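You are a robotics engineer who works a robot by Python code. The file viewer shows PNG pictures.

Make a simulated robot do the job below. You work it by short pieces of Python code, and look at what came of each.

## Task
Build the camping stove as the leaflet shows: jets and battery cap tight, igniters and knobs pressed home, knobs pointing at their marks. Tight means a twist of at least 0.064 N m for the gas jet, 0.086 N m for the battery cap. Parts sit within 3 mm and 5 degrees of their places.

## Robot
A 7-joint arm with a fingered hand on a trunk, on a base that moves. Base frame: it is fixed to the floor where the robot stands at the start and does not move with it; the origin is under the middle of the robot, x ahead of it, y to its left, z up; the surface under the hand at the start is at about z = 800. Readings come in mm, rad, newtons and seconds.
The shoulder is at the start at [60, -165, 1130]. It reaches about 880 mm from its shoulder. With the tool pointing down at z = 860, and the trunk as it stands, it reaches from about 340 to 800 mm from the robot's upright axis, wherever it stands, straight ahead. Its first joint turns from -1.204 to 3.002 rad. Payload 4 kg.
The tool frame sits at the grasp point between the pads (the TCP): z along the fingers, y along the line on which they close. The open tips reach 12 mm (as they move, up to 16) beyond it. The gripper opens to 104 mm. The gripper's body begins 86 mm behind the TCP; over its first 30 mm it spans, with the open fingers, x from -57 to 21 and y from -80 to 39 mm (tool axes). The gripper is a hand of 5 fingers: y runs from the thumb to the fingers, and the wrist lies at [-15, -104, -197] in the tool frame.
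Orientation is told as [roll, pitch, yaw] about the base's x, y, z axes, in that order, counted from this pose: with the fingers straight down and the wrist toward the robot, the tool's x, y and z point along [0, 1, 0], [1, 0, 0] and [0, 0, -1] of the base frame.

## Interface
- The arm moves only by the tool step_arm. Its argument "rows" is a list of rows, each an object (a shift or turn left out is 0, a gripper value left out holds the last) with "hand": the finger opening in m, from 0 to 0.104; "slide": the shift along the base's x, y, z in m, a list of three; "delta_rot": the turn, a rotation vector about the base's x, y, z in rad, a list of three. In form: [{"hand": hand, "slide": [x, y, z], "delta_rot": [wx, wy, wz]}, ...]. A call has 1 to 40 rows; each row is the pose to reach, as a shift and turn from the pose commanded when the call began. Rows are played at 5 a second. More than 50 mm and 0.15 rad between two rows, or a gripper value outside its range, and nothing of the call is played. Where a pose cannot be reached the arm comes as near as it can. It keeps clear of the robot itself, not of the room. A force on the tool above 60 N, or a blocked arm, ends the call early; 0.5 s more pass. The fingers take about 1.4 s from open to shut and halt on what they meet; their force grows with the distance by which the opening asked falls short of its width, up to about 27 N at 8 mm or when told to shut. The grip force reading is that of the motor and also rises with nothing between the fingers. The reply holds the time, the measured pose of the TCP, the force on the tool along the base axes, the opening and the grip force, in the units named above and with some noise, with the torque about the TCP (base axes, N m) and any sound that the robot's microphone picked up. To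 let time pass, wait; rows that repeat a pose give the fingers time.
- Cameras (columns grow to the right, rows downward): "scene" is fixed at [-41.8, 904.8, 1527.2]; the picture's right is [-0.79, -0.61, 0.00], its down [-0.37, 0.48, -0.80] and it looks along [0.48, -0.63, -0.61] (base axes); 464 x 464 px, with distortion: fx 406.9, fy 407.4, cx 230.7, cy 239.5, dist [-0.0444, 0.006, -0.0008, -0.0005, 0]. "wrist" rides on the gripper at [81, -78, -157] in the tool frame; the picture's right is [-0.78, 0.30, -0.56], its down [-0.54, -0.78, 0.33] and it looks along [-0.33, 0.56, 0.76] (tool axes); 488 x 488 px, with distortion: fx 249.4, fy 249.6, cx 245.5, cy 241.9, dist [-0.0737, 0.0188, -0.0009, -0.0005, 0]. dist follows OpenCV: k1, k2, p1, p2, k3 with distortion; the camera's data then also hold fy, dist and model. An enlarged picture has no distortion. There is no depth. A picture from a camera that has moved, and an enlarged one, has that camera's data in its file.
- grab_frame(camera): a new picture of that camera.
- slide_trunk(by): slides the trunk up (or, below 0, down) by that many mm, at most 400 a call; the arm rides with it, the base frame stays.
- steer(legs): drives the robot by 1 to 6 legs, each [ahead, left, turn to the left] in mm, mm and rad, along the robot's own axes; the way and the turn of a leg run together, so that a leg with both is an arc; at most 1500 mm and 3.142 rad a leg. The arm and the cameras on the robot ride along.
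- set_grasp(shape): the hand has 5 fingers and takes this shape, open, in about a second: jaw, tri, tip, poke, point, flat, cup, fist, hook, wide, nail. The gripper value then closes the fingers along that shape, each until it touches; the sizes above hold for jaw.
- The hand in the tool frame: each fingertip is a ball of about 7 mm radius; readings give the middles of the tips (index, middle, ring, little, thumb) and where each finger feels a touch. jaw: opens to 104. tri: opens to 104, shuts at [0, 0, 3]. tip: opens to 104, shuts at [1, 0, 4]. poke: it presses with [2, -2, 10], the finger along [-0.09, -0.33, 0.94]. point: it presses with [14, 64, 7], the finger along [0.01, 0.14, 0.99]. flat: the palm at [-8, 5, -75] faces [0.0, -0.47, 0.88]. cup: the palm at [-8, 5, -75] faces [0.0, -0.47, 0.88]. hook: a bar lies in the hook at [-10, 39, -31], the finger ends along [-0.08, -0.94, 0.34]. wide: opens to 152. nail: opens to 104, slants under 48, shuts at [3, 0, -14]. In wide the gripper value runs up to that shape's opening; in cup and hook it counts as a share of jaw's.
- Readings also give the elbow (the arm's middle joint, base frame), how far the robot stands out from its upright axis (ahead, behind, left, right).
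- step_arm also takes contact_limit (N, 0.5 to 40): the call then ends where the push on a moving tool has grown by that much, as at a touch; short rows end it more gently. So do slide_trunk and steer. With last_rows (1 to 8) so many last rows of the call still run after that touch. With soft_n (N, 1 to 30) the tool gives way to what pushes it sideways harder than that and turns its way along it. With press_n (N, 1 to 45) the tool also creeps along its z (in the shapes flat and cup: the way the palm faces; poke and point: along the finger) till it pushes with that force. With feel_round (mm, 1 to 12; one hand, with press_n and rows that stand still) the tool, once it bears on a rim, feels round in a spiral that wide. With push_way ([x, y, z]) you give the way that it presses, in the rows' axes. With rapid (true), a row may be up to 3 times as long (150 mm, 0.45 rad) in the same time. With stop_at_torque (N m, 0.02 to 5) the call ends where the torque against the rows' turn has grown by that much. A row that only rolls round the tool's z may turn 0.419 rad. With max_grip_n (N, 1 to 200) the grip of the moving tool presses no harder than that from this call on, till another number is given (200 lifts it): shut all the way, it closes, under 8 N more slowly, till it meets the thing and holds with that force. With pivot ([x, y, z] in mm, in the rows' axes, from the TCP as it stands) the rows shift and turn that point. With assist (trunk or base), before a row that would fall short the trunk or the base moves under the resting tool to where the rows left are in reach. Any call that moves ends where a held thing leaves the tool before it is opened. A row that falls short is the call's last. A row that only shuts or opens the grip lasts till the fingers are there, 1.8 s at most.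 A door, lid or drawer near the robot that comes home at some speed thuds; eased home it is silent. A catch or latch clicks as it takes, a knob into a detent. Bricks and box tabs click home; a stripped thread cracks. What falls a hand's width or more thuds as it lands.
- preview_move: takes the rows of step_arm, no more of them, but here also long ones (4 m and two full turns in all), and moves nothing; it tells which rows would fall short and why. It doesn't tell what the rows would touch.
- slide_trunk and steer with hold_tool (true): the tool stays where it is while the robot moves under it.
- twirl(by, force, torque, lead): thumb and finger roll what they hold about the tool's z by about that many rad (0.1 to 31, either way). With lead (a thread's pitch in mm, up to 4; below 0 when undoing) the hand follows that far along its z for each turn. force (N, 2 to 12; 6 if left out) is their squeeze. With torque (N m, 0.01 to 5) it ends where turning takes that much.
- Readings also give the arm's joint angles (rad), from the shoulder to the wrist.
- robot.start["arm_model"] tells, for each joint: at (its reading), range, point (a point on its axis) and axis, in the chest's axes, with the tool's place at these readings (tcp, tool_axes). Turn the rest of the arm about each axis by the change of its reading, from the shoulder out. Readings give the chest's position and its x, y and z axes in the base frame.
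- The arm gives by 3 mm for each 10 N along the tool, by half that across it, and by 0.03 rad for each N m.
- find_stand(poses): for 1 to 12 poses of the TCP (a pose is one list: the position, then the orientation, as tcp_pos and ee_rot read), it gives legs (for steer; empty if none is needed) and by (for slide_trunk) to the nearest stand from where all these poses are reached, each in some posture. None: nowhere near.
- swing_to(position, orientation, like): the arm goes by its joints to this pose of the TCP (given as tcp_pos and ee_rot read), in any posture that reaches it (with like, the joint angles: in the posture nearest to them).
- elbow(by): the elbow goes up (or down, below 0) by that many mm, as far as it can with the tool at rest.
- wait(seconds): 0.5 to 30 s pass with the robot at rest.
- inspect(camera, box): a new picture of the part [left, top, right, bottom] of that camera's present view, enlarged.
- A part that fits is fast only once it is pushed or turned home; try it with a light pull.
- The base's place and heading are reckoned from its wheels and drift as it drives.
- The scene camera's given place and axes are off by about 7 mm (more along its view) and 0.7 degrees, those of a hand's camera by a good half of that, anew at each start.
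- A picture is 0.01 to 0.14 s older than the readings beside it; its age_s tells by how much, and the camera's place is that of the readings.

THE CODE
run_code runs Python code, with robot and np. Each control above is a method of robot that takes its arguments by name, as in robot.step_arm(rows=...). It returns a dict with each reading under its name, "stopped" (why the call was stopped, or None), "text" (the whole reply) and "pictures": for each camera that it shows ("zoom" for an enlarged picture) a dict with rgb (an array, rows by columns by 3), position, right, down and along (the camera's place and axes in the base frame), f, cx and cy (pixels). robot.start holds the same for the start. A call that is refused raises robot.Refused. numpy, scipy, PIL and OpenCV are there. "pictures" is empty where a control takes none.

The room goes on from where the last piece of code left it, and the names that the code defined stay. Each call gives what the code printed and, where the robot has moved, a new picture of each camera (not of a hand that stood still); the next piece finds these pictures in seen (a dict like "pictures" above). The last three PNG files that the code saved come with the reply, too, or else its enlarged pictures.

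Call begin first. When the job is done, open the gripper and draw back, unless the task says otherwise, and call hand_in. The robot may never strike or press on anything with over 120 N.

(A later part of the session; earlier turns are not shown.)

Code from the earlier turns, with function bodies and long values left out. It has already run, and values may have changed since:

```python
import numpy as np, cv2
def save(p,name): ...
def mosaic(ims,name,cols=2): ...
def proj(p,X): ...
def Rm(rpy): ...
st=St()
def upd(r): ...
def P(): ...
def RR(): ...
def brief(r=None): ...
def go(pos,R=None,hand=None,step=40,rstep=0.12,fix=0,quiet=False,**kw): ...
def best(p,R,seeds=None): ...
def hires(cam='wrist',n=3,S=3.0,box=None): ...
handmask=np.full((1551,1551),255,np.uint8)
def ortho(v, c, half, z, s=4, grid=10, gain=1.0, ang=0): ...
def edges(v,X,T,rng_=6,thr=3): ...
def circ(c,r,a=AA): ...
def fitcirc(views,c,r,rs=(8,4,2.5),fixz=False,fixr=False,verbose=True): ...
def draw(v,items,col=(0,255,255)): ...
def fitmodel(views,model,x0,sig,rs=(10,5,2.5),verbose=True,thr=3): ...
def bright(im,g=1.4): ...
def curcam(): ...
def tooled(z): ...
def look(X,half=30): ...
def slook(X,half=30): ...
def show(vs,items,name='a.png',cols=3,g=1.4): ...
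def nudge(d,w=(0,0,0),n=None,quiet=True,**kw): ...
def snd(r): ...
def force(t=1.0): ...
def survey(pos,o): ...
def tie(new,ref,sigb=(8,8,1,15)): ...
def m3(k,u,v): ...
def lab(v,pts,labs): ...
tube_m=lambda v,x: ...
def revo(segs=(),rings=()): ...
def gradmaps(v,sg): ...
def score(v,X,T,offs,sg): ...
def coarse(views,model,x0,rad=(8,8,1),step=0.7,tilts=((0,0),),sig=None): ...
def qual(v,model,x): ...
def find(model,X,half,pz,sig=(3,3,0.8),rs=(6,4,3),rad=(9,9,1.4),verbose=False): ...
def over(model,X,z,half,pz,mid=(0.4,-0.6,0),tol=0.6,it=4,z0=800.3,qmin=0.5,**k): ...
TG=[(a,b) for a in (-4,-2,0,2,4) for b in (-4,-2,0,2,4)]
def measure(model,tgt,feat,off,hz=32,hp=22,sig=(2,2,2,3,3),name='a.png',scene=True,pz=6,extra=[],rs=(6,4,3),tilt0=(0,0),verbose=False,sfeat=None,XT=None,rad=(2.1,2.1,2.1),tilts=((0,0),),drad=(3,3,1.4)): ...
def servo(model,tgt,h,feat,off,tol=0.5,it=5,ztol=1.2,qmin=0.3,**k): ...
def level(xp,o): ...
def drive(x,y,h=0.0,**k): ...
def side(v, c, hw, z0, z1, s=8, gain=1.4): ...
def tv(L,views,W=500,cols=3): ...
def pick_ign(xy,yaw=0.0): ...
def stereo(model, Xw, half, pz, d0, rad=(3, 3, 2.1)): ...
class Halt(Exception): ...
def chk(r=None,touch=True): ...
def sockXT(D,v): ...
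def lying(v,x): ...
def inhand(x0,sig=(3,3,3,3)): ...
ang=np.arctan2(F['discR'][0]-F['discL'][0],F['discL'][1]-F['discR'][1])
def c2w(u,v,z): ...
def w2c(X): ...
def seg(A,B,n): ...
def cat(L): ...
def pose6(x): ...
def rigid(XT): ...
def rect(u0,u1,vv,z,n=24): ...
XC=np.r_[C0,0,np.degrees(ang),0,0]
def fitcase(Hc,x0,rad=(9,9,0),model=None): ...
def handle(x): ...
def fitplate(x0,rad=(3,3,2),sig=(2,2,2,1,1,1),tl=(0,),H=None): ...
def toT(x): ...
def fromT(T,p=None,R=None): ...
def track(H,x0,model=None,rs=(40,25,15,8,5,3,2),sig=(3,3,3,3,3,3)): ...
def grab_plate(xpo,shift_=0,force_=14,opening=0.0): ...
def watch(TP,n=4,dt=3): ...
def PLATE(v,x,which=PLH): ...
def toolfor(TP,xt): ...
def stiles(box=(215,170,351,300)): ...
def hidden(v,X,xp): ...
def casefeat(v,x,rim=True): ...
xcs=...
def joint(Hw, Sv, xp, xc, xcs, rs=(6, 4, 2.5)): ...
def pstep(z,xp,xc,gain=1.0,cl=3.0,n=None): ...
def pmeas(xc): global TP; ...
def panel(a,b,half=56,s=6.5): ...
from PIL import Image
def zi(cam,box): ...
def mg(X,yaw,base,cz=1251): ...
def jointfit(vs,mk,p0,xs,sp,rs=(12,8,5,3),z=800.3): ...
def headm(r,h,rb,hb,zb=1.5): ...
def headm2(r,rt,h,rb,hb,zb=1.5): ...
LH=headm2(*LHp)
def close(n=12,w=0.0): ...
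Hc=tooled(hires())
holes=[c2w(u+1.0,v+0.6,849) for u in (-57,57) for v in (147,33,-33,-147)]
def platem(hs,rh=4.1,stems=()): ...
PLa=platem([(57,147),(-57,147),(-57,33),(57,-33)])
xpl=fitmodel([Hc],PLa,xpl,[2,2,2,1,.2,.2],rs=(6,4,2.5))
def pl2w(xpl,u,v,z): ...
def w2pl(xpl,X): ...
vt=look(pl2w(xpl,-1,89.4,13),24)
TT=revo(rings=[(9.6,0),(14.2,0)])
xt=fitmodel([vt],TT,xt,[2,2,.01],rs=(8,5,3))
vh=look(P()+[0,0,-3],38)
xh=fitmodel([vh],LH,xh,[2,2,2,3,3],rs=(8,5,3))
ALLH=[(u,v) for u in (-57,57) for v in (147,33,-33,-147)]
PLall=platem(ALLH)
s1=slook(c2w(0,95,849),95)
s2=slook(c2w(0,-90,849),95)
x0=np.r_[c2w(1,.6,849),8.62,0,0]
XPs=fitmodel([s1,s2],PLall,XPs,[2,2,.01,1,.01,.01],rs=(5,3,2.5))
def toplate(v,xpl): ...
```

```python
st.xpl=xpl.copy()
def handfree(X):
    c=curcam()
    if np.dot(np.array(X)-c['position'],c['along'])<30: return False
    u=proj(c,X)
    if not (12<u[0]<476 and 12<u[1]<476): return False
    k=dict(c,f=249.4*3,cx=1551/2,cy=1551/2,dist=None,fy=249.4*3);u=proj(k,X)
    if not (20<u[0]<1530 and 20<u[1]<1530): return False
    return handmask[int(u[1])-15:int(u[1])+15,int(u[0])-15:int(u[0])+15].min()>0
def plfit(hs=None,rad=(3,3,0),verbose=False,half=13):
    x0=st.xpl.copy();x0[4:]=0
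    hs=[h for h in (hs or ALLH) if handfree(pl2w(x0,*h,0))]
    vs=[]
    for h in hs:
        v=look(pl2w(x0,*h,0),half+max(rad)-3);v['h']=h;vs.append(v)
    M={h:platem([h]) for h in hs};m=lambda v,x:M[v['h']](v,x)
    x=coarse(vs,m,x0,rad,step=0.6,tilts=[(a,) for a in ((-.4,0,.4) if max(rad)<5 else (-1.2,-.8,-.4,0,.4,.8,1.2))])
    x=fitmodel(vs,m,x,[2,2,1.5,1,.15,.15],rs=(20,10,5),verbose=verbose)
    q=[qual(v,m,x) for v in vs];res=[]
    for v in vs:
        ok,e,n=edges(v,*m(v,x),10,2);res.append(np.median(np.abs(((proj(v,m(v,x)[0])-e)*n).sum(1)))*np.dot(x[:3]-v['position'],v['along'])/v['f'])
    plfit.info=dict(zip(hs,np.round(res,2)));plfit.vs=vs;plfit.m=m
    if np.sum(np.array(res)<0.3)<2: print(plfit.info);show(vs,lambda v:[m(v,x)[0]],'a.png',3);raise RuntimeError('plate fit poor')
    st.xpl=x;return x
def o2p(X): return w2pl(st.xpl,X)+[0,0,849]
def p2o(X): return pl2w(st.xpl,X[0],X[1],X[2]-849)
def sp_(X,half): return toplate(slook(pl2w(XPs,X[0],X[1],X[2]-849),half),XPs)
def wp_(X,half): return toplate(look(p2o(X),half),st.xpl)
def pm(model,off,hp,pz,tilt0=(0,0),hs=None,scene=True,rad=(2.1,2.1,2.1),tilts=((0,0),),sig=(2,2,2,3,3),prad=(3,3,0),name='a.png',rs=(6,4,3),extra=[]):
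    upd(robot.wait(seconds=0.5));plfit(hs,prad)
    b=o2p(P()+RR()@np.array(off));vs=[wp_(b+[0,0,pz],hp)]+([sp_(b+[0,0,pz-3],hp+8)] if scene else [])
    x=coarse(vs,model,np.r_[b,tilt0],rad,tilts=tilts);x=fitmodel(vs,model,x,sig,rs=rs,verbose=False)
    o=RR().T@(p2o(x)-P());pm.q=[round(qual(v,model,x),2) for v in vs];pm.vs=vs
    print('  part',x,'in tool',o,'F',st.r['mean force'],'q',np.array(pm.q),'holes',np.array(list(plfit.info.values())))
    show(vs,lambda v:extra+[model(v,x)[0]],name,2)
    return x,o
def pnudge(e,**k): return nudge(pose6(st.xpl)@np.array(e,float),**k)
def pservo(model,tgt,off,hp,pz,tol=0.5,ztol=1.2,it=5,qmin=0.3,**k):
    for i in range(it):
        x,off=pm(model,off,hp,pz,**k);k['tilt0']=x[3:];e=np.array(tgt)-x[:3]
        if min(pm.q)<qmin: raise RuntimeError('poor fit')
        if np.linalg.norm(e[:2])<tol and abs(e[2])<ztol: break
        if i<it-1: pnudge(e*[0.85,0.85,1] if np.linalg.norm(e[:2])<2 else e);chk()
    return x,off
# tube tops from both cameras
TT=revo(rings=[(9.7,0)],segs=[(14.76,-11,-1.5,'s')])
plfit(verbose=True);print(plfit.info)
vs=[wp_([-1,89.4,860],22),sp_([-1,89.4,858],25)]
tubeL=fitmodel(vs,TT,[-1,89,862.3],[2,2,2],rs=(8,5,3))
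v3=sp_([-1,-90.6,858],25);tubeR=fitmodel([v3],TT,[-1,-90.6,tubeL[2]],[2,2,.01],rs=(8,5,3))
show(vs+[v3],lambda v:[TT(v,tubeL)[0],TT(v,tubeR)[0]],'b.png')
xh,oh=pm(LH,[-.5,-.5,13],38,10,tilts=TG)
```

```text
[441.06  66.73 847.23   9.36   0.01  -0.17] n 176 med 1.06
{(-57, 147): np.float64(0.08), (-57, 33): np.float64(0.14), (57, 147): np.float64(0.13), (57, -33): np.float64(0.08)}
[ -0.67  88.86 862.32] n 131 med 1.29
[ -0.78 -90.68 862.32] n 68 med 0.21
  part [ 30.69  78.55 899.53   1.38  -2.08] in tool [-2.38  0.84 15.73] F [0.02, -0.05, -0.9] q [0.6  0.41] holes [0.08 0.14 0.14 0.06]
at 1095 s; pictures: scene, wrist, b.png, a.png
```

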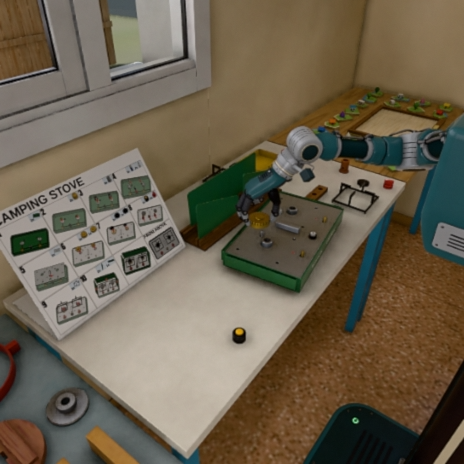

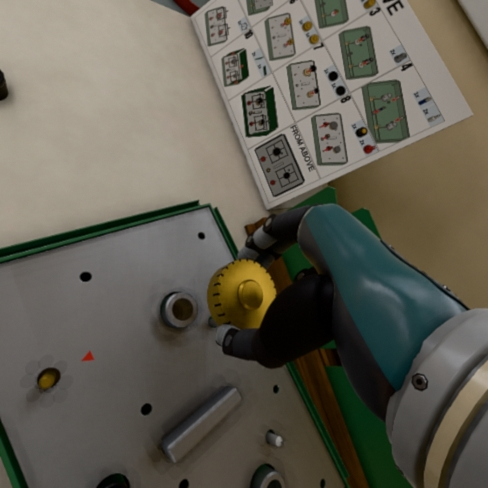

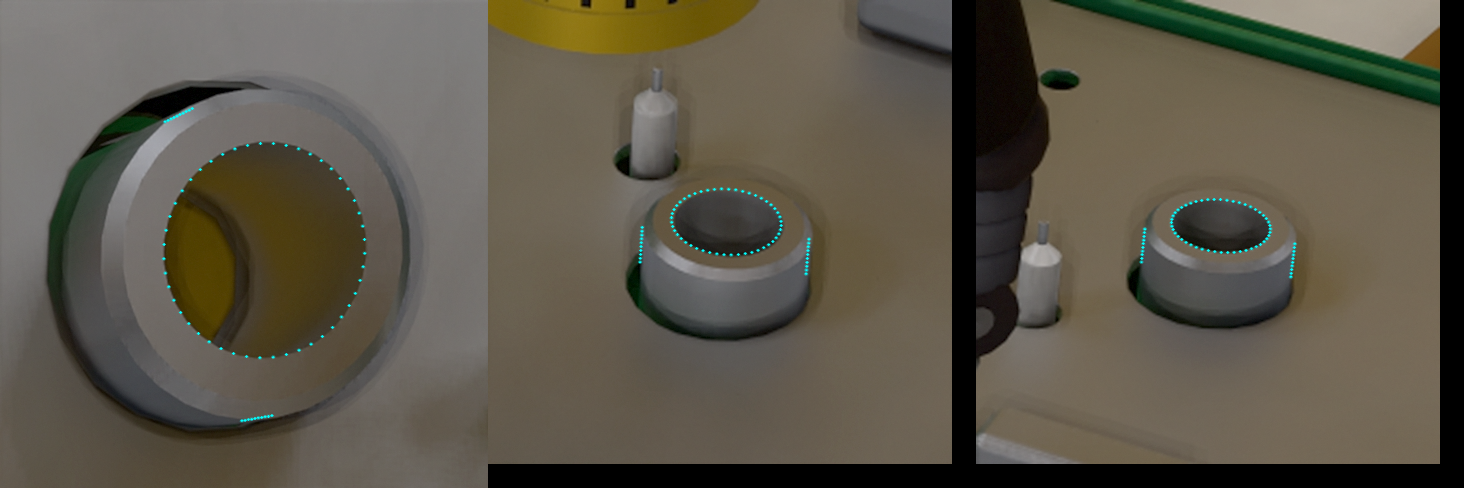

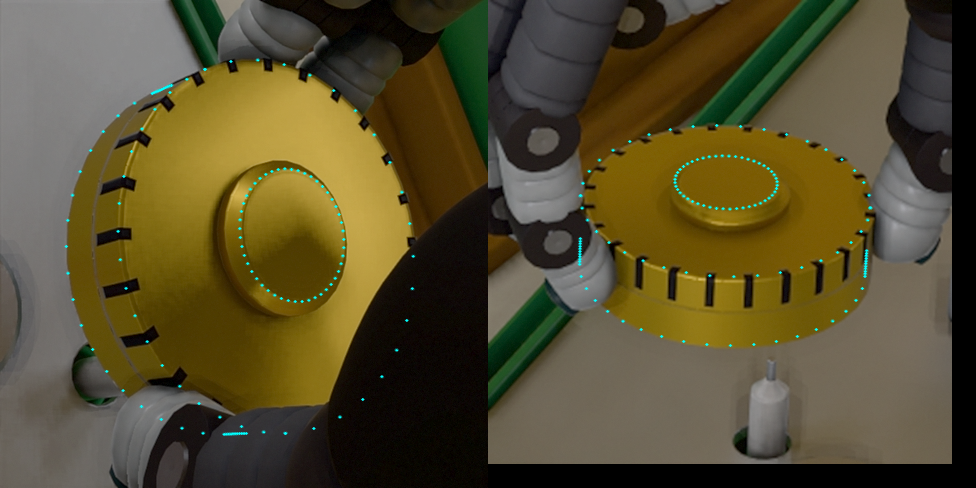

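```python
def headm3(r,h,rb,hb): return revo(segs=[(r,0,h,'sb'),(r-0.2,h-2,h,'tT')],rings=[(rb,h+hb)])
vs=pm.vs
m=lambda v,x:headm3(*x[5:])(v,x[:5])
x=fitmodel(vs,m,np.r_[xh[:2],xh[2]+1.4,xh[3:],28.3,15.5,10.1,4],[2,2,2,3,3,1,2,1,1],rs=(8,6,4,3))
print([qual(v,m,x) for v in vs],RR().T@(p2o(x)-P()))
show(vs,lambda v:[m(v,x)[0]],'a.png',2)
```

```text
[ 31.19  78.1  900.99   1.22  -1.46  29.07  15.35  10.26   4.57] n 153 med 0.71
[np.float64(0.6953125), np.float64(0.40625)] [-3.05  0.97 14.27]
at 1095 s; pictures: a.png
```

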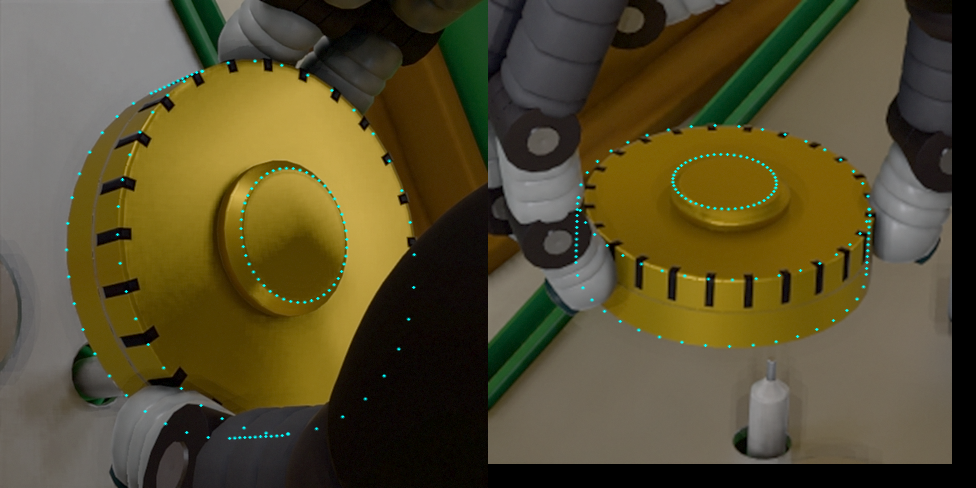

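```python
LH=headm3(28.6,15.3,10.2,4.5)
pnudge([tubeL[0]-x[0]-0.5,tubeL[1]-x[1],-12]);chk()
xh,oh=pservo(LH,tubeL+[0,0,20],[-2,0,14],38,9,tol=1,it=2)
pnudge([0,0,-13],contact_limit=3);chk()
xh,oh=pm(LH,oh,38,9,tilt0=xh[3:]);print(tubeL)
vs=pm.vs
x=fitmodel(vs,m,np.r_[xh,28.6,15.3,10.2,4.5],[2,2,2,3,3,1,2,1,1],rs=(8,6,4,3))
```

```text
part [ -0.71  89.79 887.39  -1.4    0.75] in tool [-3.15  0.69 13.48] F [-0.26, -0.07, -1.19] q [0.58 0.74] holes [0.1  0.14 0.16 0.11 0.08 0.05]
  part [ -1.26  88.7  881.61  -1.11   0.35] in tool [-2.85  0.81 13.85] F [0.19, -0.07, -1.1] q [0.57 0.75] holes [0.12 0.16 0.19 0.1  0.08 0.03]
  part [ -1.88  88.34 867.92  -1.06   0.09] in tool [-2.69  0.83 14.02] F [0.15, -0.06, -0.95] q [0.56 0.62] holes [0.15 0.23 0.12 0.06]
[ -0.67  88.86 862.32]
[ -1.94  88.09 867.52  -0.63   0.39  28.77  15.79  10.25   4.64] n 191 med 0.9
at 1100 s; pictures: scene, wrist, a.png
```

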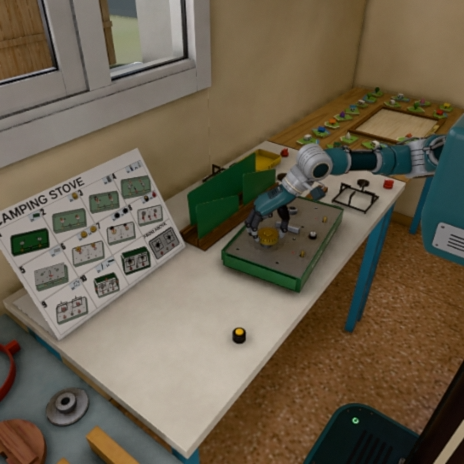

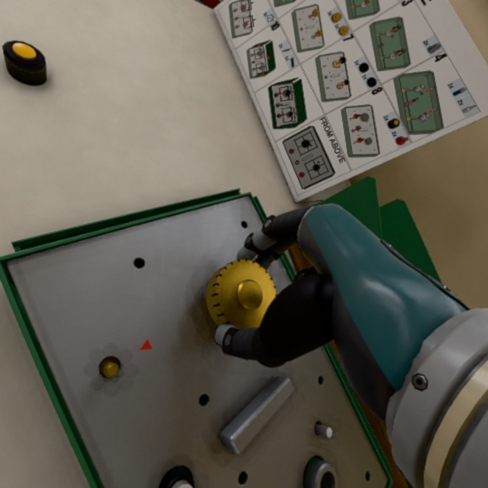

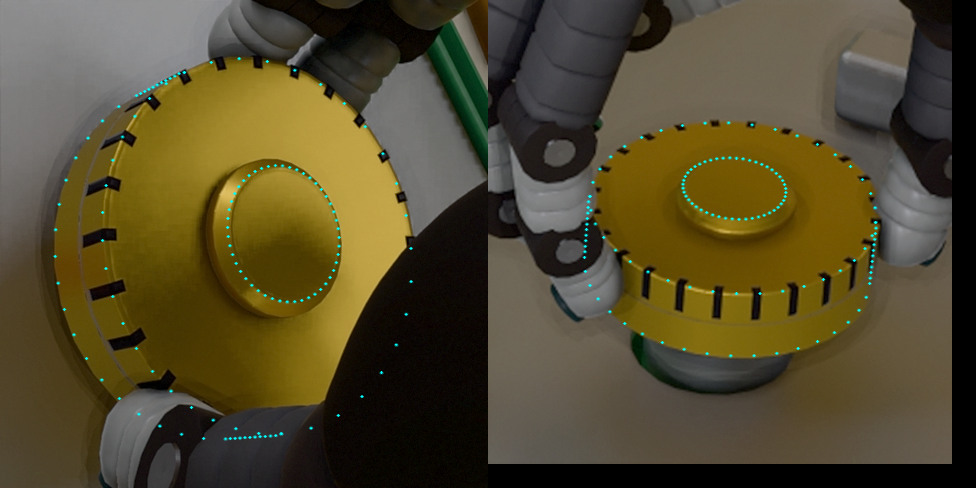

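```python
LH=headm3(28.7,15.6,10.25,4.6)
xh,oh=pservo(LH,tubeL+[0,0,3],oh,38,9,tol=0.5,tilt0=xh[3:])
r=nudge([0,0,-14],n=10,contact_limit=3,quiet=False)
xh,oh=pm(LH,oh,38,9,tilt0=xh[3:]);print(st.r['touch'])
```

```text
part [ -1.93  88.1  867.74  -0.83   0.39] in tool [-2.8   0.69 14.21] F [-0.06, -0.05, -1.1] q [0.64 0.67] holes [0.13 0.27 0.15 0.05]
  part [ -0.69  88.39 865.96  -0.77   0.33] in tool [-2.83  0.73 14.26] F [-0.04, -0.01, -1.11] q [0.65 0.61] holes [0.13 0.22 0.11 0.04]
t 1104.0 p [424.4, 155.4, 866.4] rot [-0.005, 0.0, 0.804] F [-0.1, 0.6, -0.5] T [0.05, -0.03, -0.04] w 49.1 g 12.5 stop stopped in row 10: the force on the tool changed by as much as was asked; the commanded pose now lies on the row's line, as far along as the tool got
  part [ -0.13  88.73 854.42  -0.63   0.39] in tool [-3.57  0.74 13.84] F [-0.08, -0.08, -0.65] q [0.69 0.68] holes [0.2  0.17 0.11 0.09]
[[6.1, 27.4, 3.7], [-8.0, 28.2, 3.8], None, None, [-0.5, -29.6, 3.8]]
at 1104 s; pictures: scene, wrist, a.png
```

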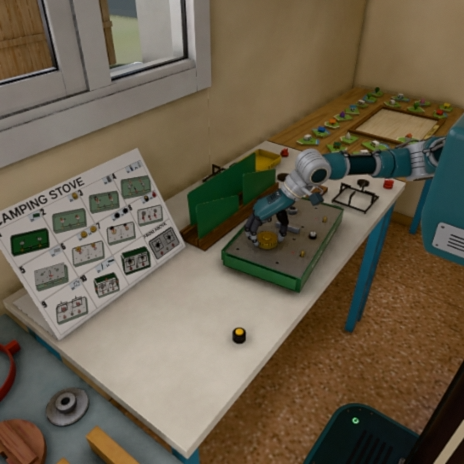

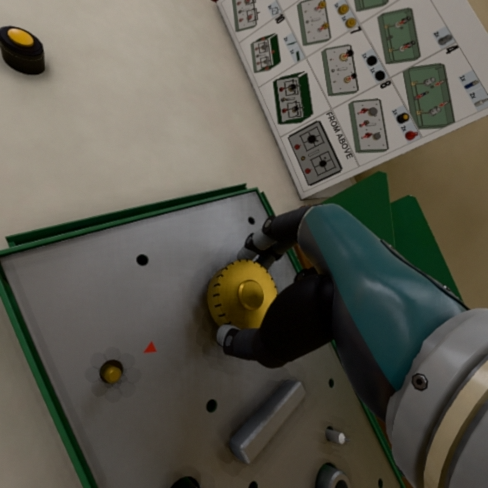

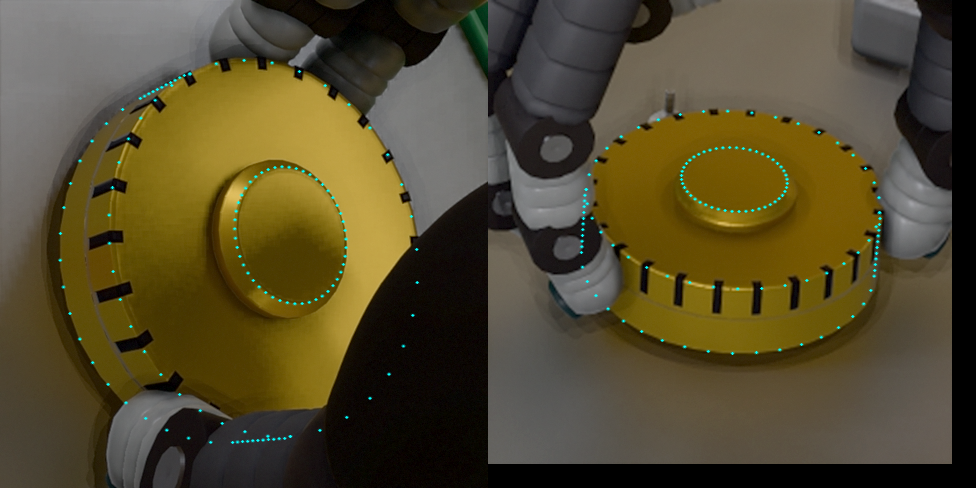

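```python
nudge([0,0,-2],n=2,quiet=False);print(force())
xh,oh=pm(LH,oh,38,9,tilt0=xh[3:])
nudge([0,0,1.2]);print(force())
def openh(w,n=3): 
    r=upd(robot.step_arm(rows=[{'hand':w/1000}]*n));snd(r);brief();return r
openh(66)
nudge([0,0,35],contact_limit=4,quiet=False)
def rest(model,X,hp,pz,tilts=((0,0),),scene=True,rad=(2.1,2.1,2.1),name='a.png',hs=None,prad=(3,3,0),sig=(2,2,2,3,3)):
    upd(robot.wait(seconds=0.5));plfit(hs,prad);X=np.array(X,float)
    vs=[wp_(X[:3]+[0,0,pz],hp)]+([sp_(X[:3]+[0,0,pz-3],hp+8)] if scene else [])
    x=coarse(vs,model,np.r_[X[:3],0,0],rad,tilts=tilts);x=fitmodel(vs,model,x,sig,rs=(6,4,3),verbose=False)
    print('  rest',x,'q',[round(float(qual(v,model,x)),2) for v in vs]);show(vs,lambda v:[model(v,x)[0]],name,2);rest.vs=vs;return x
XLH=rest(LH,xh,38,9)
```

```text
t 1105.0 p [422.3, 156.2, 867.7] rot [-0.007, -0.002, 0.805] F [0.2, -0.7, 3.8] T [0.02, -0.01, 0.03] w 49.0 g 11.8 stop None
[-0.21 -0.53  4.02]
  part [ -0.5   88.44 854.36  -0.69   0.26] in tool [-3.69  0.69 13.41] F [-0.17, -0.9, 3.86] q [0.63 0.61] holes [0.14 0.22 0.12 0.06]
[ 1.13 -0.21  2.02]
t 1109.7 p [422.3, 156.2, 865.9] rot [-0.005, 0.002, 0.804] F [-0.1, 0.3, 0.4] T [0.03, -0.01, -0.04] w 66.0 g 0.1 stop None
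t 1111.6 p [421.8, 156.2, 902.4] rot [-0.005, 0.0, 0.804] F [0.0, -0.3, 0.8] T [-0.04, -0.01, 0.0] w 66.0 g 0.1 stop None
  rest [ -2.04  88.45 854.46  -0.43   0.75] q [0.79, 0.74]
at 1112 s; pictures: scene, wrist, a.png
```

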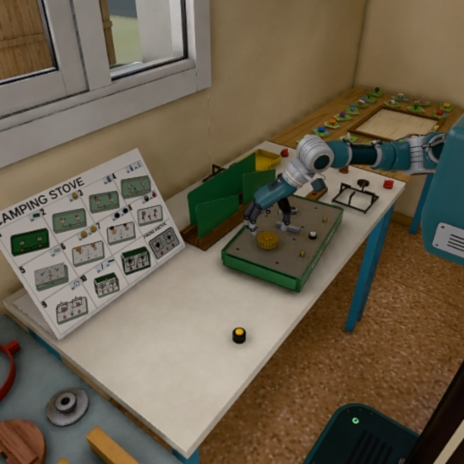

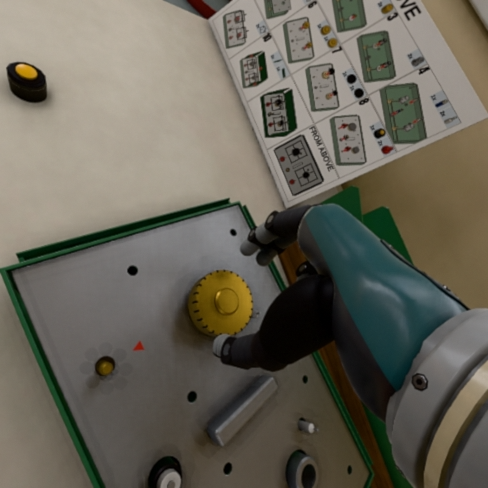

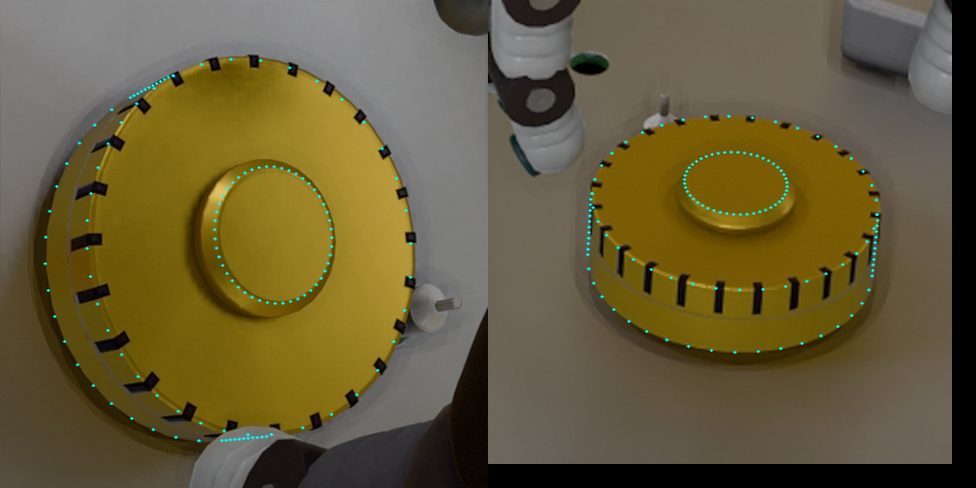

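```python
go([430,130,1000],[0,0,0.9],quiet=True)
for base in [(120,150),(120,250),(150,150),(150,250),(180,150),(180,250)]:
    for cz in (1251,1200,1150):
        print(base,cz,[[round(float(mg(X,y,base,cz)),2) for y in (0.8,1.0,1.2,1.4)] for X in [(785,18,812),(785,18,1000)]])
q,m_,el=best(np.array([785,18,812])-[152,198,1200],Rm([0,0,1.2]));print(q,el+[152,198,1200])
```

```text
(120, 150) 1251 [[0.98, 0.85, 0.67, 0.41], [1.04, 0.96, 0.85, 0.71]]
(120, 150) 1200 [[1.04, 0.98, 0.83, 0.65], [0.95, 0.88, 0.77, 0.65]]
(120, 150) 1150 [[1.08, 1.04, 0.94, 0.78], [0.86, 0.8, 0.7, 0.58]]
(120, 250) 1251 [[0.85, 0.68, 0.42, -1.0], [0.99, 0.88, 0.74, 0.59]]
(120, 250) 1200 [[0.99, 0.84, 0.65, 0.37], [0.9, 0.8, 0.67, 0.53]]
(120, 250) 1150 [[1.08, 0.95, 0.78, 0.57], [0.81, 0.72, 0.6, 0.46]]
(150, 150) 1251 [[1.06, 1.03, 0.91, 0.75], [1.05, 1.0, 0.89, 0.76]]
(150, 150) 1200 [[1.09, 1.09, 1.03, 0.9], [0.96, 0.91, 0.81, 0.69]]
(150, 150) 1150 [[1.13, 1.13, 1.01, 0.87], [0.87, 0.82, 0.74, 0.62]]
(150, 250) 1251 [[1.04, 0.91, 0.75, 0.54], [1.03, 0.92, 0.79, 0.65]]
(150, 250) 1200 [[1.12, 1.0, 0.9, 0.73], [0.93, 0.84, 0.71, 0.58]]
(150, 250) 1150 [[1.15, 1.02, 0.9, 0.74], [0.83, 0.75, 0.64, 0.51]]
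(180, 150) 1251 [[1.0, 1.08, 1.04, 0.97], [0.91, 1.0, 0.93, 0.81]]
(180, 150) 1200 [[1.06, 1.09, 1.05, 0.98], [0.9, 0.94, 0.85, 0.74]]
(180, 150) 1150 [[0.99, 1.08, 1.07, 0.93], [0.88, 0.84, 0.77, 0.66]]
(180, 250) 1251 [[1.1, 0.99, 0.93, 0.81], [1.01, 0.96, 0.84, 0.7]]
(180, 250) 1200 [[1.12, 1.01, 0.93, 0.85], [0.95, 0.87, 0.75, 0.63]]
(180, 250) 1150 [[1.09, 1.03, 0.94, 0.8], [0.85, 0.77, 0.67, 0.55]]
[ 1.11  0.68 -1.3   1.02  1.87 -1.   -1.12] [ 459.21 -164.05 1082.71]
at 1113 s; pictures: scene, wrist
```

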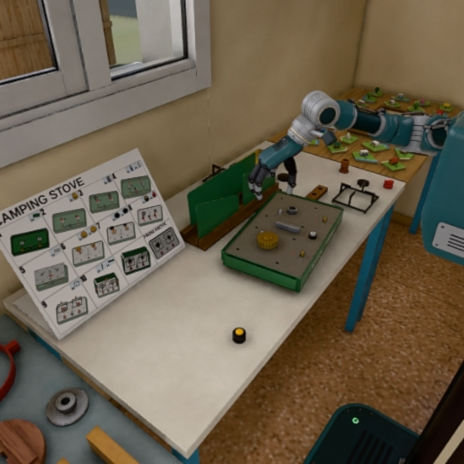

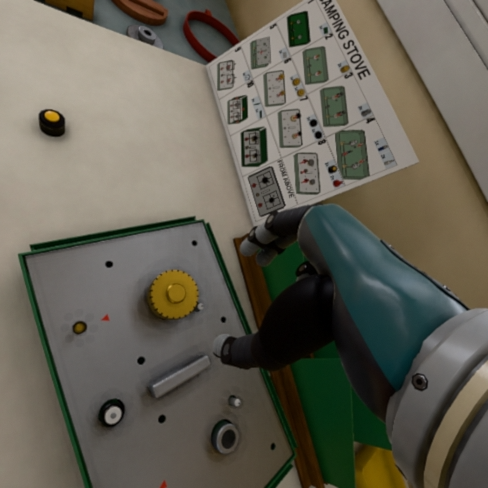

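```python
go([450,100,1010],[0,0,1.2],quiet=True)
drive(150,150);brief();print(st.r['elbow'],st.r['chest position'],st.r['joint angles'])
go([770,15,985],[0,0,1.2],hand=66);upd(robot.wait(seconds=0.5))
Hs=tooled(hires())
print(st.r['elbow'])
mosaic([bright(Hs['rgb'])[::2,::2],ortho(Hs,(760,0),(95,95),808,s=4,grid=20,gain=1.4)],'a.png',2)
```

```text
base [151.8, 147.9, -0.007] None [657.2, 44.5, 1011.9]
t 1116.5 p [657.2, 44.5, 1011.9] rot [0.004, -0.002, 1.185] F [0.2, -0.2, 0.3] T [-0.01, 0.02, -0.01] w 66.2 g 0.2 stop None
[398.6, -262.1, 1115.0] [153.8, 147.4, 1250.0] [0.897, 0.853, -0.806, 1.881, 1.454, -1.292, -0.379]
t 1117.7 p [765.8, 15.4, 984.3] rot [0.002, 0.001, 1.201] F [0.1, 0.4, -0.1] T [-0.01, -0.05, 0.02] w 66.2 g 0.0 stop None
[452.7, -212.9, 1114.8]
at 1118 s; pictures: scene, wrist, a.png
```

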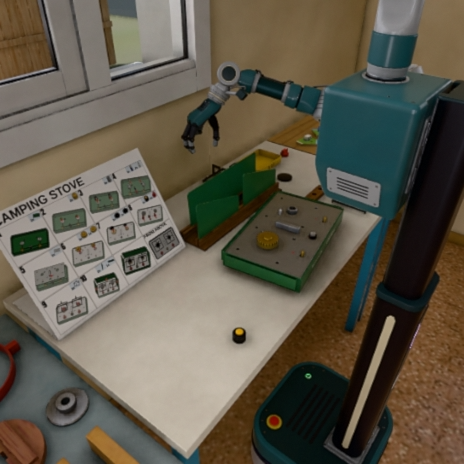

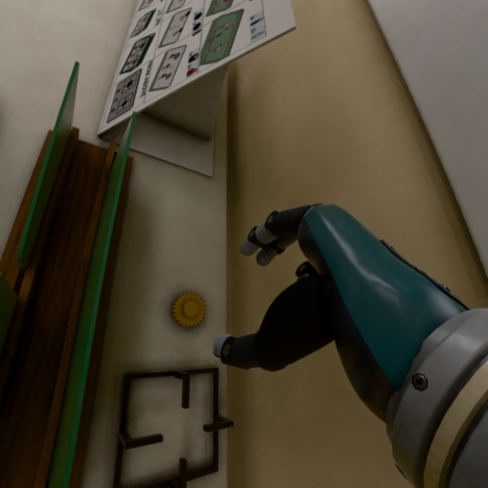

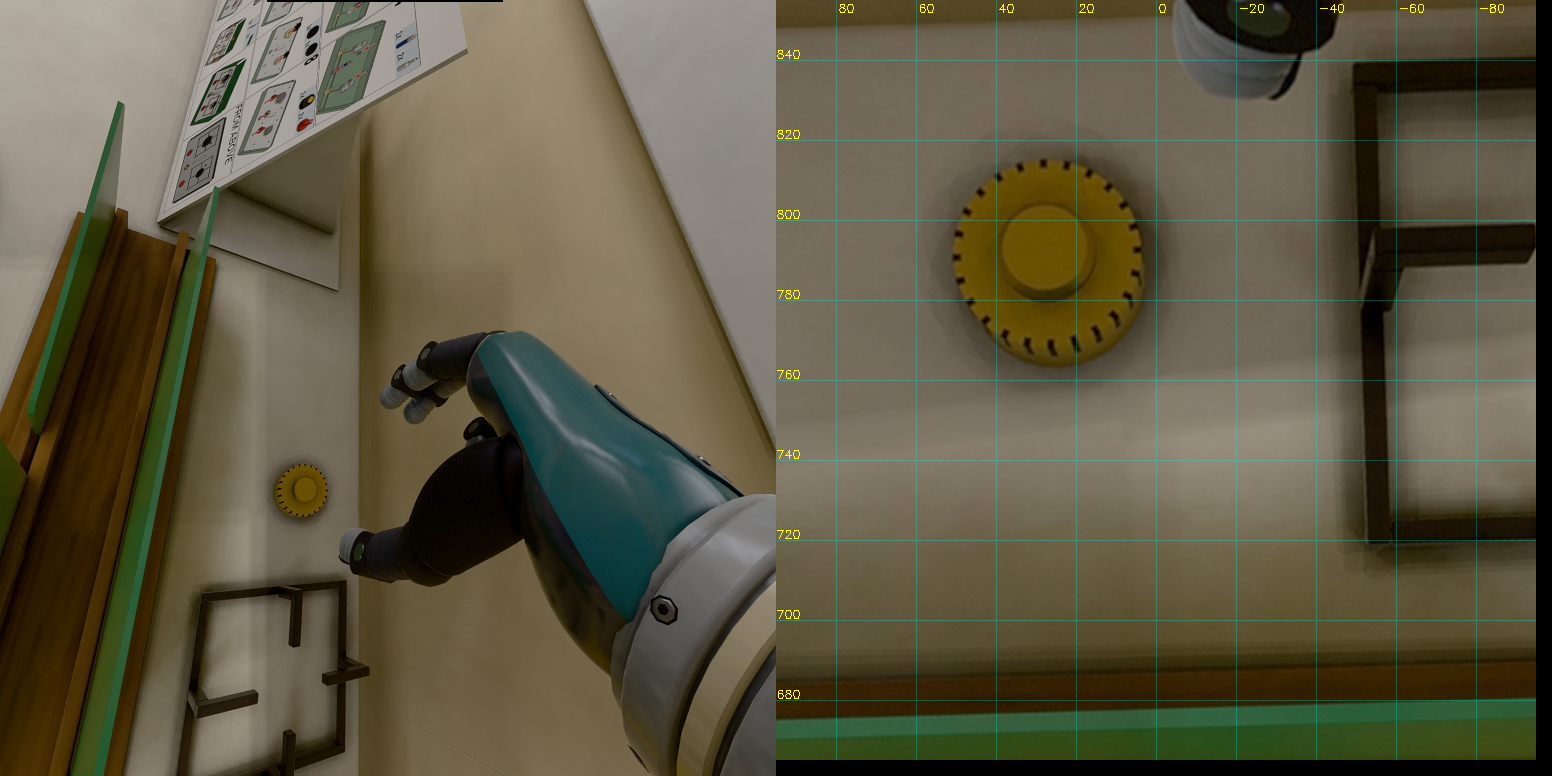

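```python
SHm=headm3(23.3,15.6,10.25,4.6)
go([787,26,900],[0,0,1.35],hand=64,step=20,contact_limit=5);chk(touch=False)
XS=find(SHm,[787,26,799.5],34,9);print(XS,find.q)
v1=find.v
go(np.r_[XS[:2],850],[0,0,1.35],step=15,contact_limit=5);chk(touch=False)
XS=find(SHm,np.r_[XS[:2],799.5],34,9);print(XS,find.q);v2=find.v
x=jointfit([v1,v2],headm3,[23.3,15.6,10.25,4.6],[XS,XS],[1,.3,.1,.3],rs=(8,5,4,3),z=799.5)
sv=slook([720,0,920],110);save(dict(rgb=bright(sv['rgb'])),'b.png');print(st.r['elbow'])
```

```text
t 1122.3 p [788.2, 25.3, 900.7] rot [-0.003, 0.0, 1.348] F [-0.6, -0.2, 0.0] T [-0.02, -0.01, -0.03] w 63.7 g 0.1 stop None
[789.45  26.26 796.38] 0.75
t 1126.0 p [790.6, 26.8, 850.3] rot [-0.002, 0.001, 1.359] F [-0.1, -1.0, 0.7] T [-0.01, 0.0, 0.0] w 63.7 g 0.0 stop None
[789.92  26.1  797.98] 0.7421875
[ 23.14  15.45  10.18   4.07 788.41  25.65 789.28  25.73] n 223 med 0.37
[471.2, -150.7, 1073.8]
at 1127 s; pictures: scene, wrist, a.png, b.png
```

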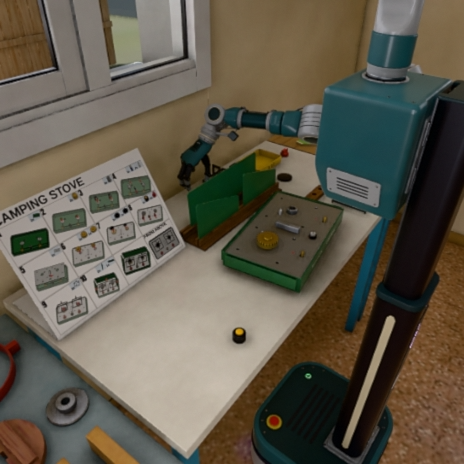

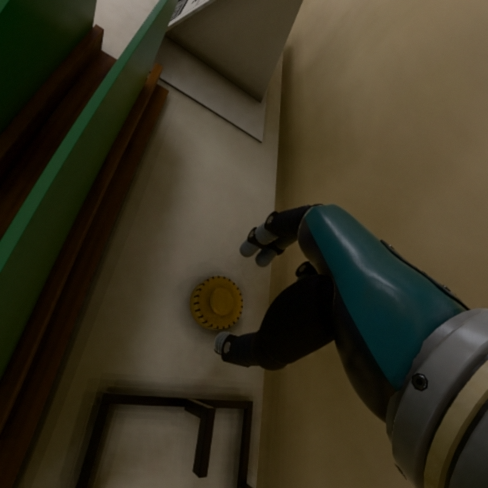

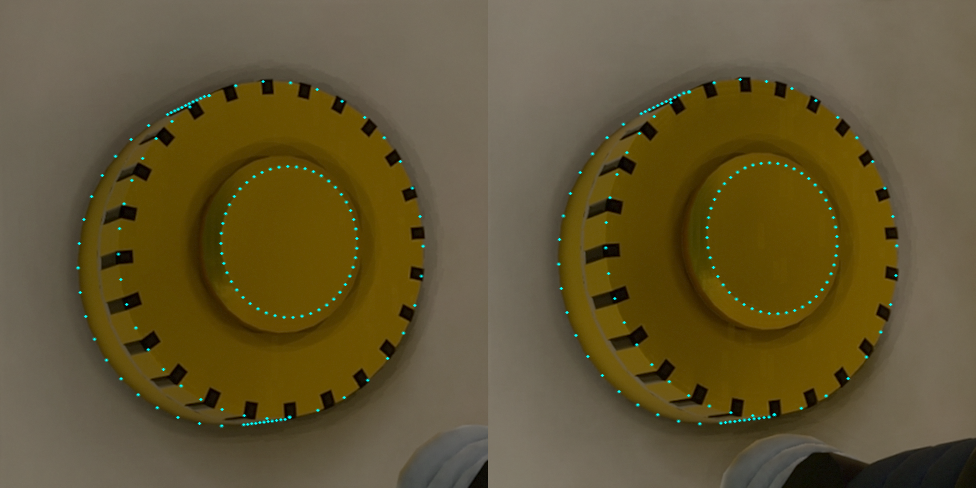

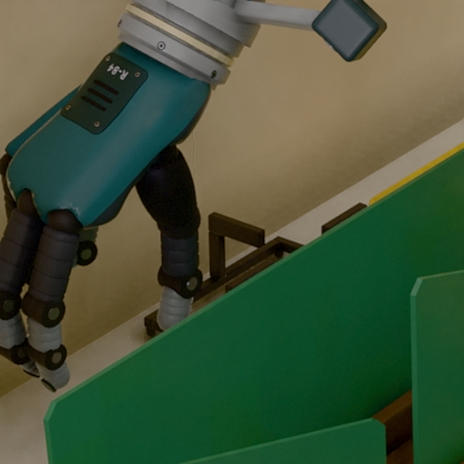

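```python
SHm=headm3(23.2,15.5,10.2,4.4)
XS=over(SHm,XS,33,34,9,mid=(-0.5,0,0),z0=799.0,it=3)
def togrip(h0=12,h1=13,up=1.5,n=12):
    r=nudge([0,0,-h0],contact_limit=3);chk(touch=False)
    r=nudge([0,0,-h1],n=9,contact_limit=2.5,quiet=False)
    nudge([0,0,up],quiet=False)
    close(n);chk()
    nudge([0,0,10],quiet=False);chk();print(force(),st.r['touch'])
togrip()
save(dict(rgb=bright(look(P()+[0,0,-5],50)['rgb'])),'a.png')
```

```text
part [789.62  25.99 798.34] q 0.75 e [ -1.47  -0.81 -18.97]
  part [789.87  25.51 800.24] q 0.78 e [-1.12 -0.08 -0.36]
  part [789.49  25.13 799.29] q 0.80 e [ 0.91  0.53 -0.01]
t 1132.7 p [788.6, 24.8, 813.0] rot [-0.002, 0.001, 1.359] F [0.4, 0.7, 0.7] T [0.03, 0.0, -0.02] w 63.7 g 0.0 stop stopped in row 9: the force on the tool changed by as much as was asked; the commanded pose now lies on the row's line, as far along as the tool got
t 1133.3 p [787.1, 25.8, 813.1] rot [-0.004, 0.001, 1.359] F [0.7, 0.2, 0.1] T [0.0, -0.01, -0.02] w 63.7 g 0.1 stop None
t 1135.2 p [787.2, 26.0, 813.2] rot [-0.002, 0.001, 1.359] F [0.0, 0.2, 0.2] T [-0.02, -0.02, 0.0] w 38.9 g 11.9 stop None
   [[8.2, 20.9, 5.1], [-6.5, 21.8, 4.6], None, None, [1.5, -22.7, 2.8]] [[8.6, 24.7, 3.7], [-8.4, 26.1, 3.7], [-25.5, -7.2, -60.2], [-35.9, -8.3, -66.6], [0.1, -27.3, 3.3]]
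t 1136.0 p [789.3, 24.8, 822.4] rot [-0.002, 0.001, 1.359] F [-0.8, -0.1, -0.1] T [0.02, 0.02, 0.01] w 38.2 g 12.2 stop None
[-0.39  0.16 -0.54] [[7.8, 21.1, 5.3], [-6.8, 21.2, 5.0], None, None, [1.3, -23.1, 3.3]]
at 1137 s; pictures: scene, wrist, a.png
```

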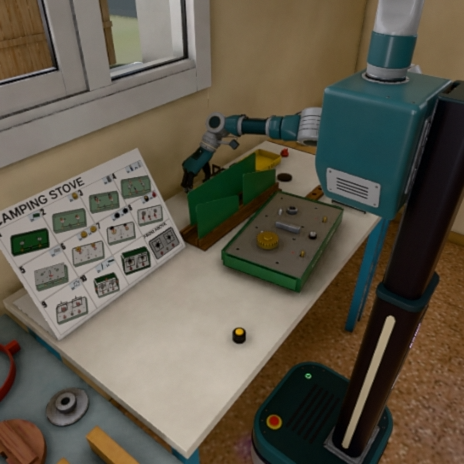

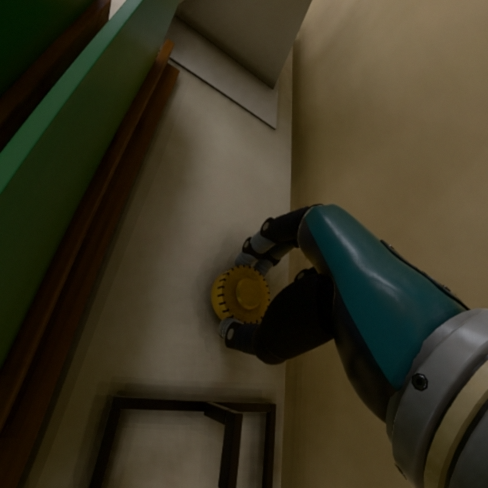

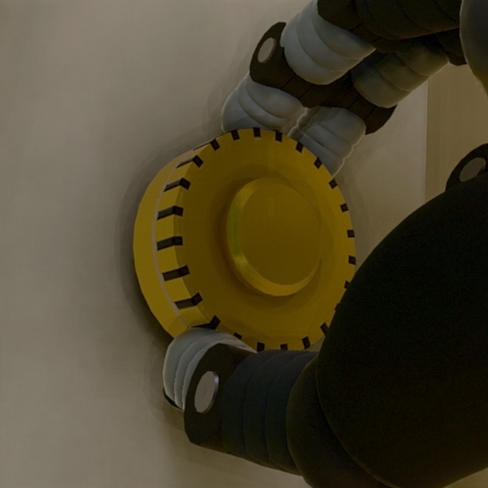

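```python
go([785,25,1000],[0,0,1.35],step=20,contact_limit=6);chk()
go([700,0,1005],[0,0,1.0],step=25,quiet=True);chk()
drive(-60,200);chk()
go([450,-22,925],[0,0,0.0],step=25);chk();print(st.r['elbow'],st.r['joint angles'])
st.xpl=np.r_[XPs[:3]+[5,0,-1.5],9.0,0,0]
upd(robot.wait(seconds=0.5))
plfit(rad=(10,10,0),verbose=True);print(plfit.info)
xh,oh=pm(SHm,[-2,0,14],33,9,tilts=TG)
```

```text
t 1144.6 p [784.3, 25.9, 998.8] rot [0.001, -0.005, 1.344] F [0.4, 0.1, -1.6] T [0.03, -0.01, -0.01] w 37.6 g 11.6 stop None
    ['touch: [[7.8, 20.4, 4.2], [-6.9, 21.0, 4.4], -, -, [0.9, -23.3, 3.4]]']
base [-64.0, 198.3, 0.003] None [486.6, 50.6, 1008.1]
t 1150.9 p [449.5, -22.5, 924.4] rot [0.002, -0.001, -0.002] F [-0.2, 0.1, -0.3] T [0.01, -0.04, -0.01] w 37.5 g 11.8 stop None
    ['touch: [[8.1, 20.8, 5.7], [-7.6, 20.4, 4.2], -, -, [1.6, -22.5, 3.1]]']
[107.8, -250.6, 1094.9] [0.529, 1.014, -0.719, 2.058, 0.623, -1.243, 0.846]
[440.22  65.94 848.22   9.51  -0.11  -0.32] n 240 med 1.08
{(-57, 33): np.float64(0.09), (-57, -33): np.float64(0.14), (-57, -147): np.float64(0.09), (57, 33): np.float64(0.1), (57, -33): np.float64(0.11)}
  part [ -4.48 -90.58 909.95   1.03   0.49] in tool [-1.59  0.92 14.9 ] F [-0.02, -0.29, -0.59] q [0.72 0.49] holes [0.06 0.12 0.09 0.12 0.1 ]
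at 1152 s; pictures: scene, wrist, a.png
```

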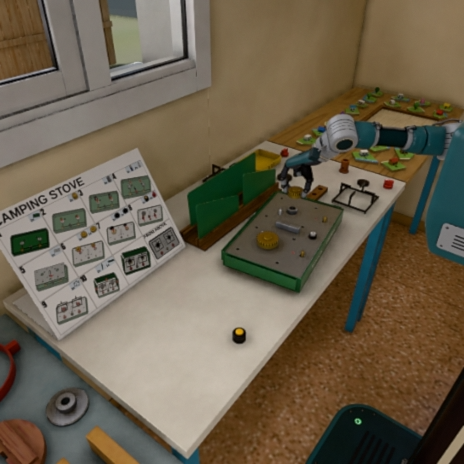

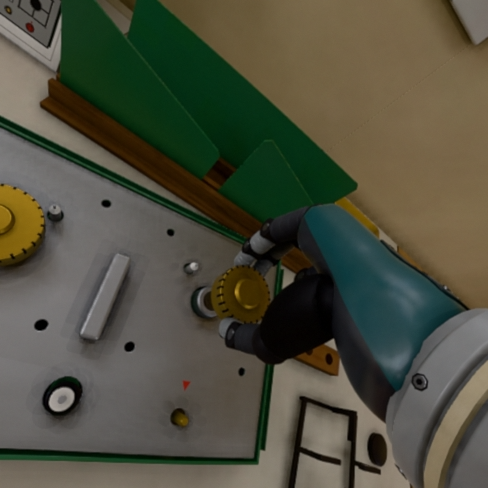

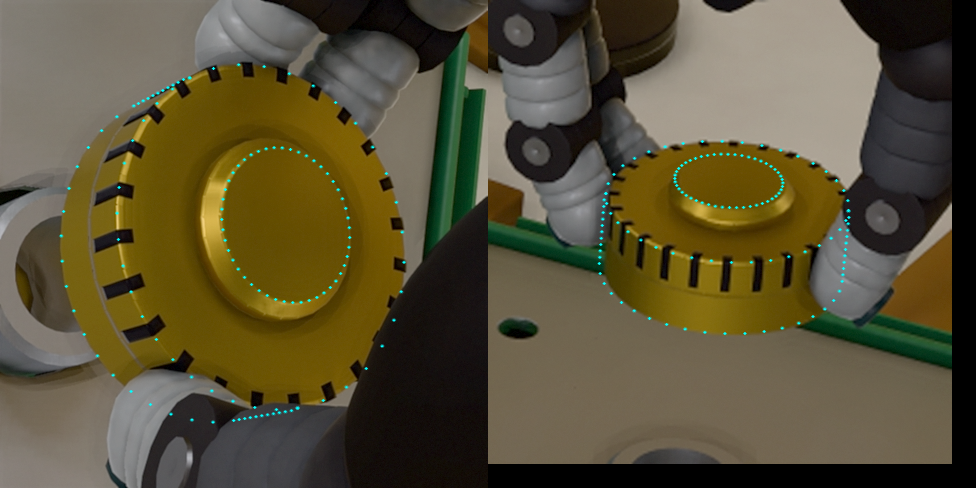

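```python
pnudge(tubeR+[0,0,14]-xh[:3],contact_limit=4);chk()
xh,oh=pservo(SHm,tubeR+[0,0,3],oh,33,9,tol=0.5,tilt0=xh[3:])
mosaic([Image.open('a.png').convert('RGB').__array__()],'b.png',1)
r=nudge([0,0,-14],n=10,contact_limit=3,quiet=False)
xh,oh=pm(SHm,oh,33,9,tilt0=xh[3:]);print(st.r['touch'],tubeR)
```

```text
part [  0.84 -90.1  875.93   1.24   0.61] in tool [-1.47  0.72 14.58] F [0.25, 0.16, -0.68] q [0.72 0.58] holes [0.06 0.08 0.08 0.13 0.12]
  part [ -1.57 -89.9  864.89   0.81   0.6 ] in tool [-1.26  0.7  14.8 ] F [0.06, -0.11, -0.56] q [0.71 0.59] holes [0.06 0.13 0.07 0.13 0.11]
  part [ -0.73 -91.16 865.09   0.68   0.64] in tool [-1.27  0.71 14.83] F [0.04, 0.1, -0.96] q [0.71 0.65] holes [0.08 0.11 0.08 0.12 0.11]
Traceback (most recent call last):
  File "code135", line 4, in <module>
    mosaic([Image.open('a.png').convert('RGB').__array__()],'b.png',1)
            ^^^^^^^^^^^^^^^^^^^^^^^^^^^^^^^^^^^^^^^^^^^^
AttributeError: 'Image' object has no attribute '__array__'
at 1157 s; pictures: scene, wrist, a.png
```

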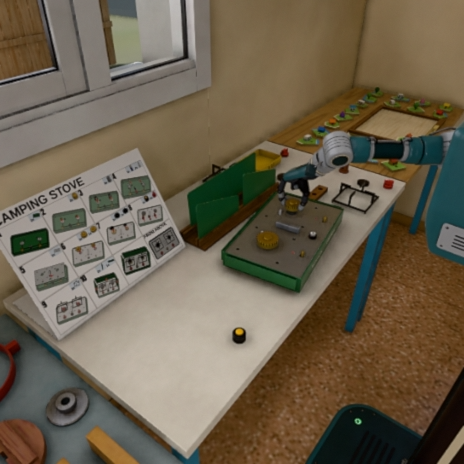

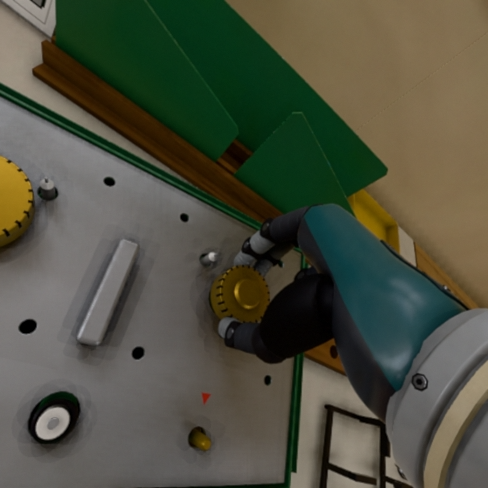

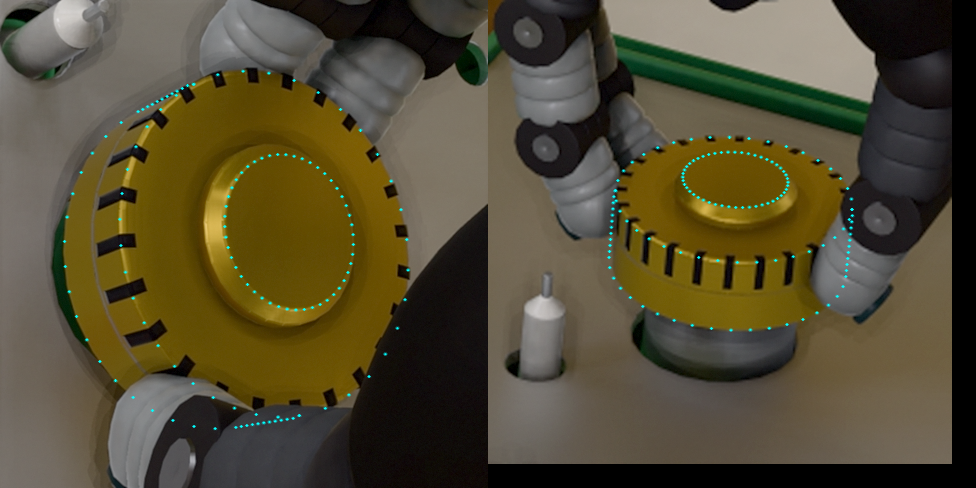

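```python
r=nudge([0,0,-14],n=10,contact_limit=3,quiet=False)
xh,oh=pm(SHm,oh,33,9,tilt0=xh[3:]);print(st.r['touch'],tubeR)
```

```text
t 1159.4 p [456.1, -23.5, 867.6] rot [0.002, -0.001, -0.002] F [-0.4, 0.3, 0.7] T [0.0, 0.0, -0.03] w 37.4 g 12.3 stop stopped in row 10: the force on the tool changed by as much as was asked; the commanded pose now lies on the row's line, as far along as the tool got
  part [ -0.41 -91.22 853.97   0.66   0.29] in tool [-1.39  0.46 14.31] F [-0.45, 0.04, 0.5] q [0.7 0.7] holes [0.08 0.16 0.08 0.12 0.14]
[[7.7, 19.7, 5.0], [-7.4, 21.3, 4.0], None, None, [1.2, -22.9, 2.9]] [ -0.78 -90.68 862.32]
at 1160 s; pictures: scene, wrist, a.png
```

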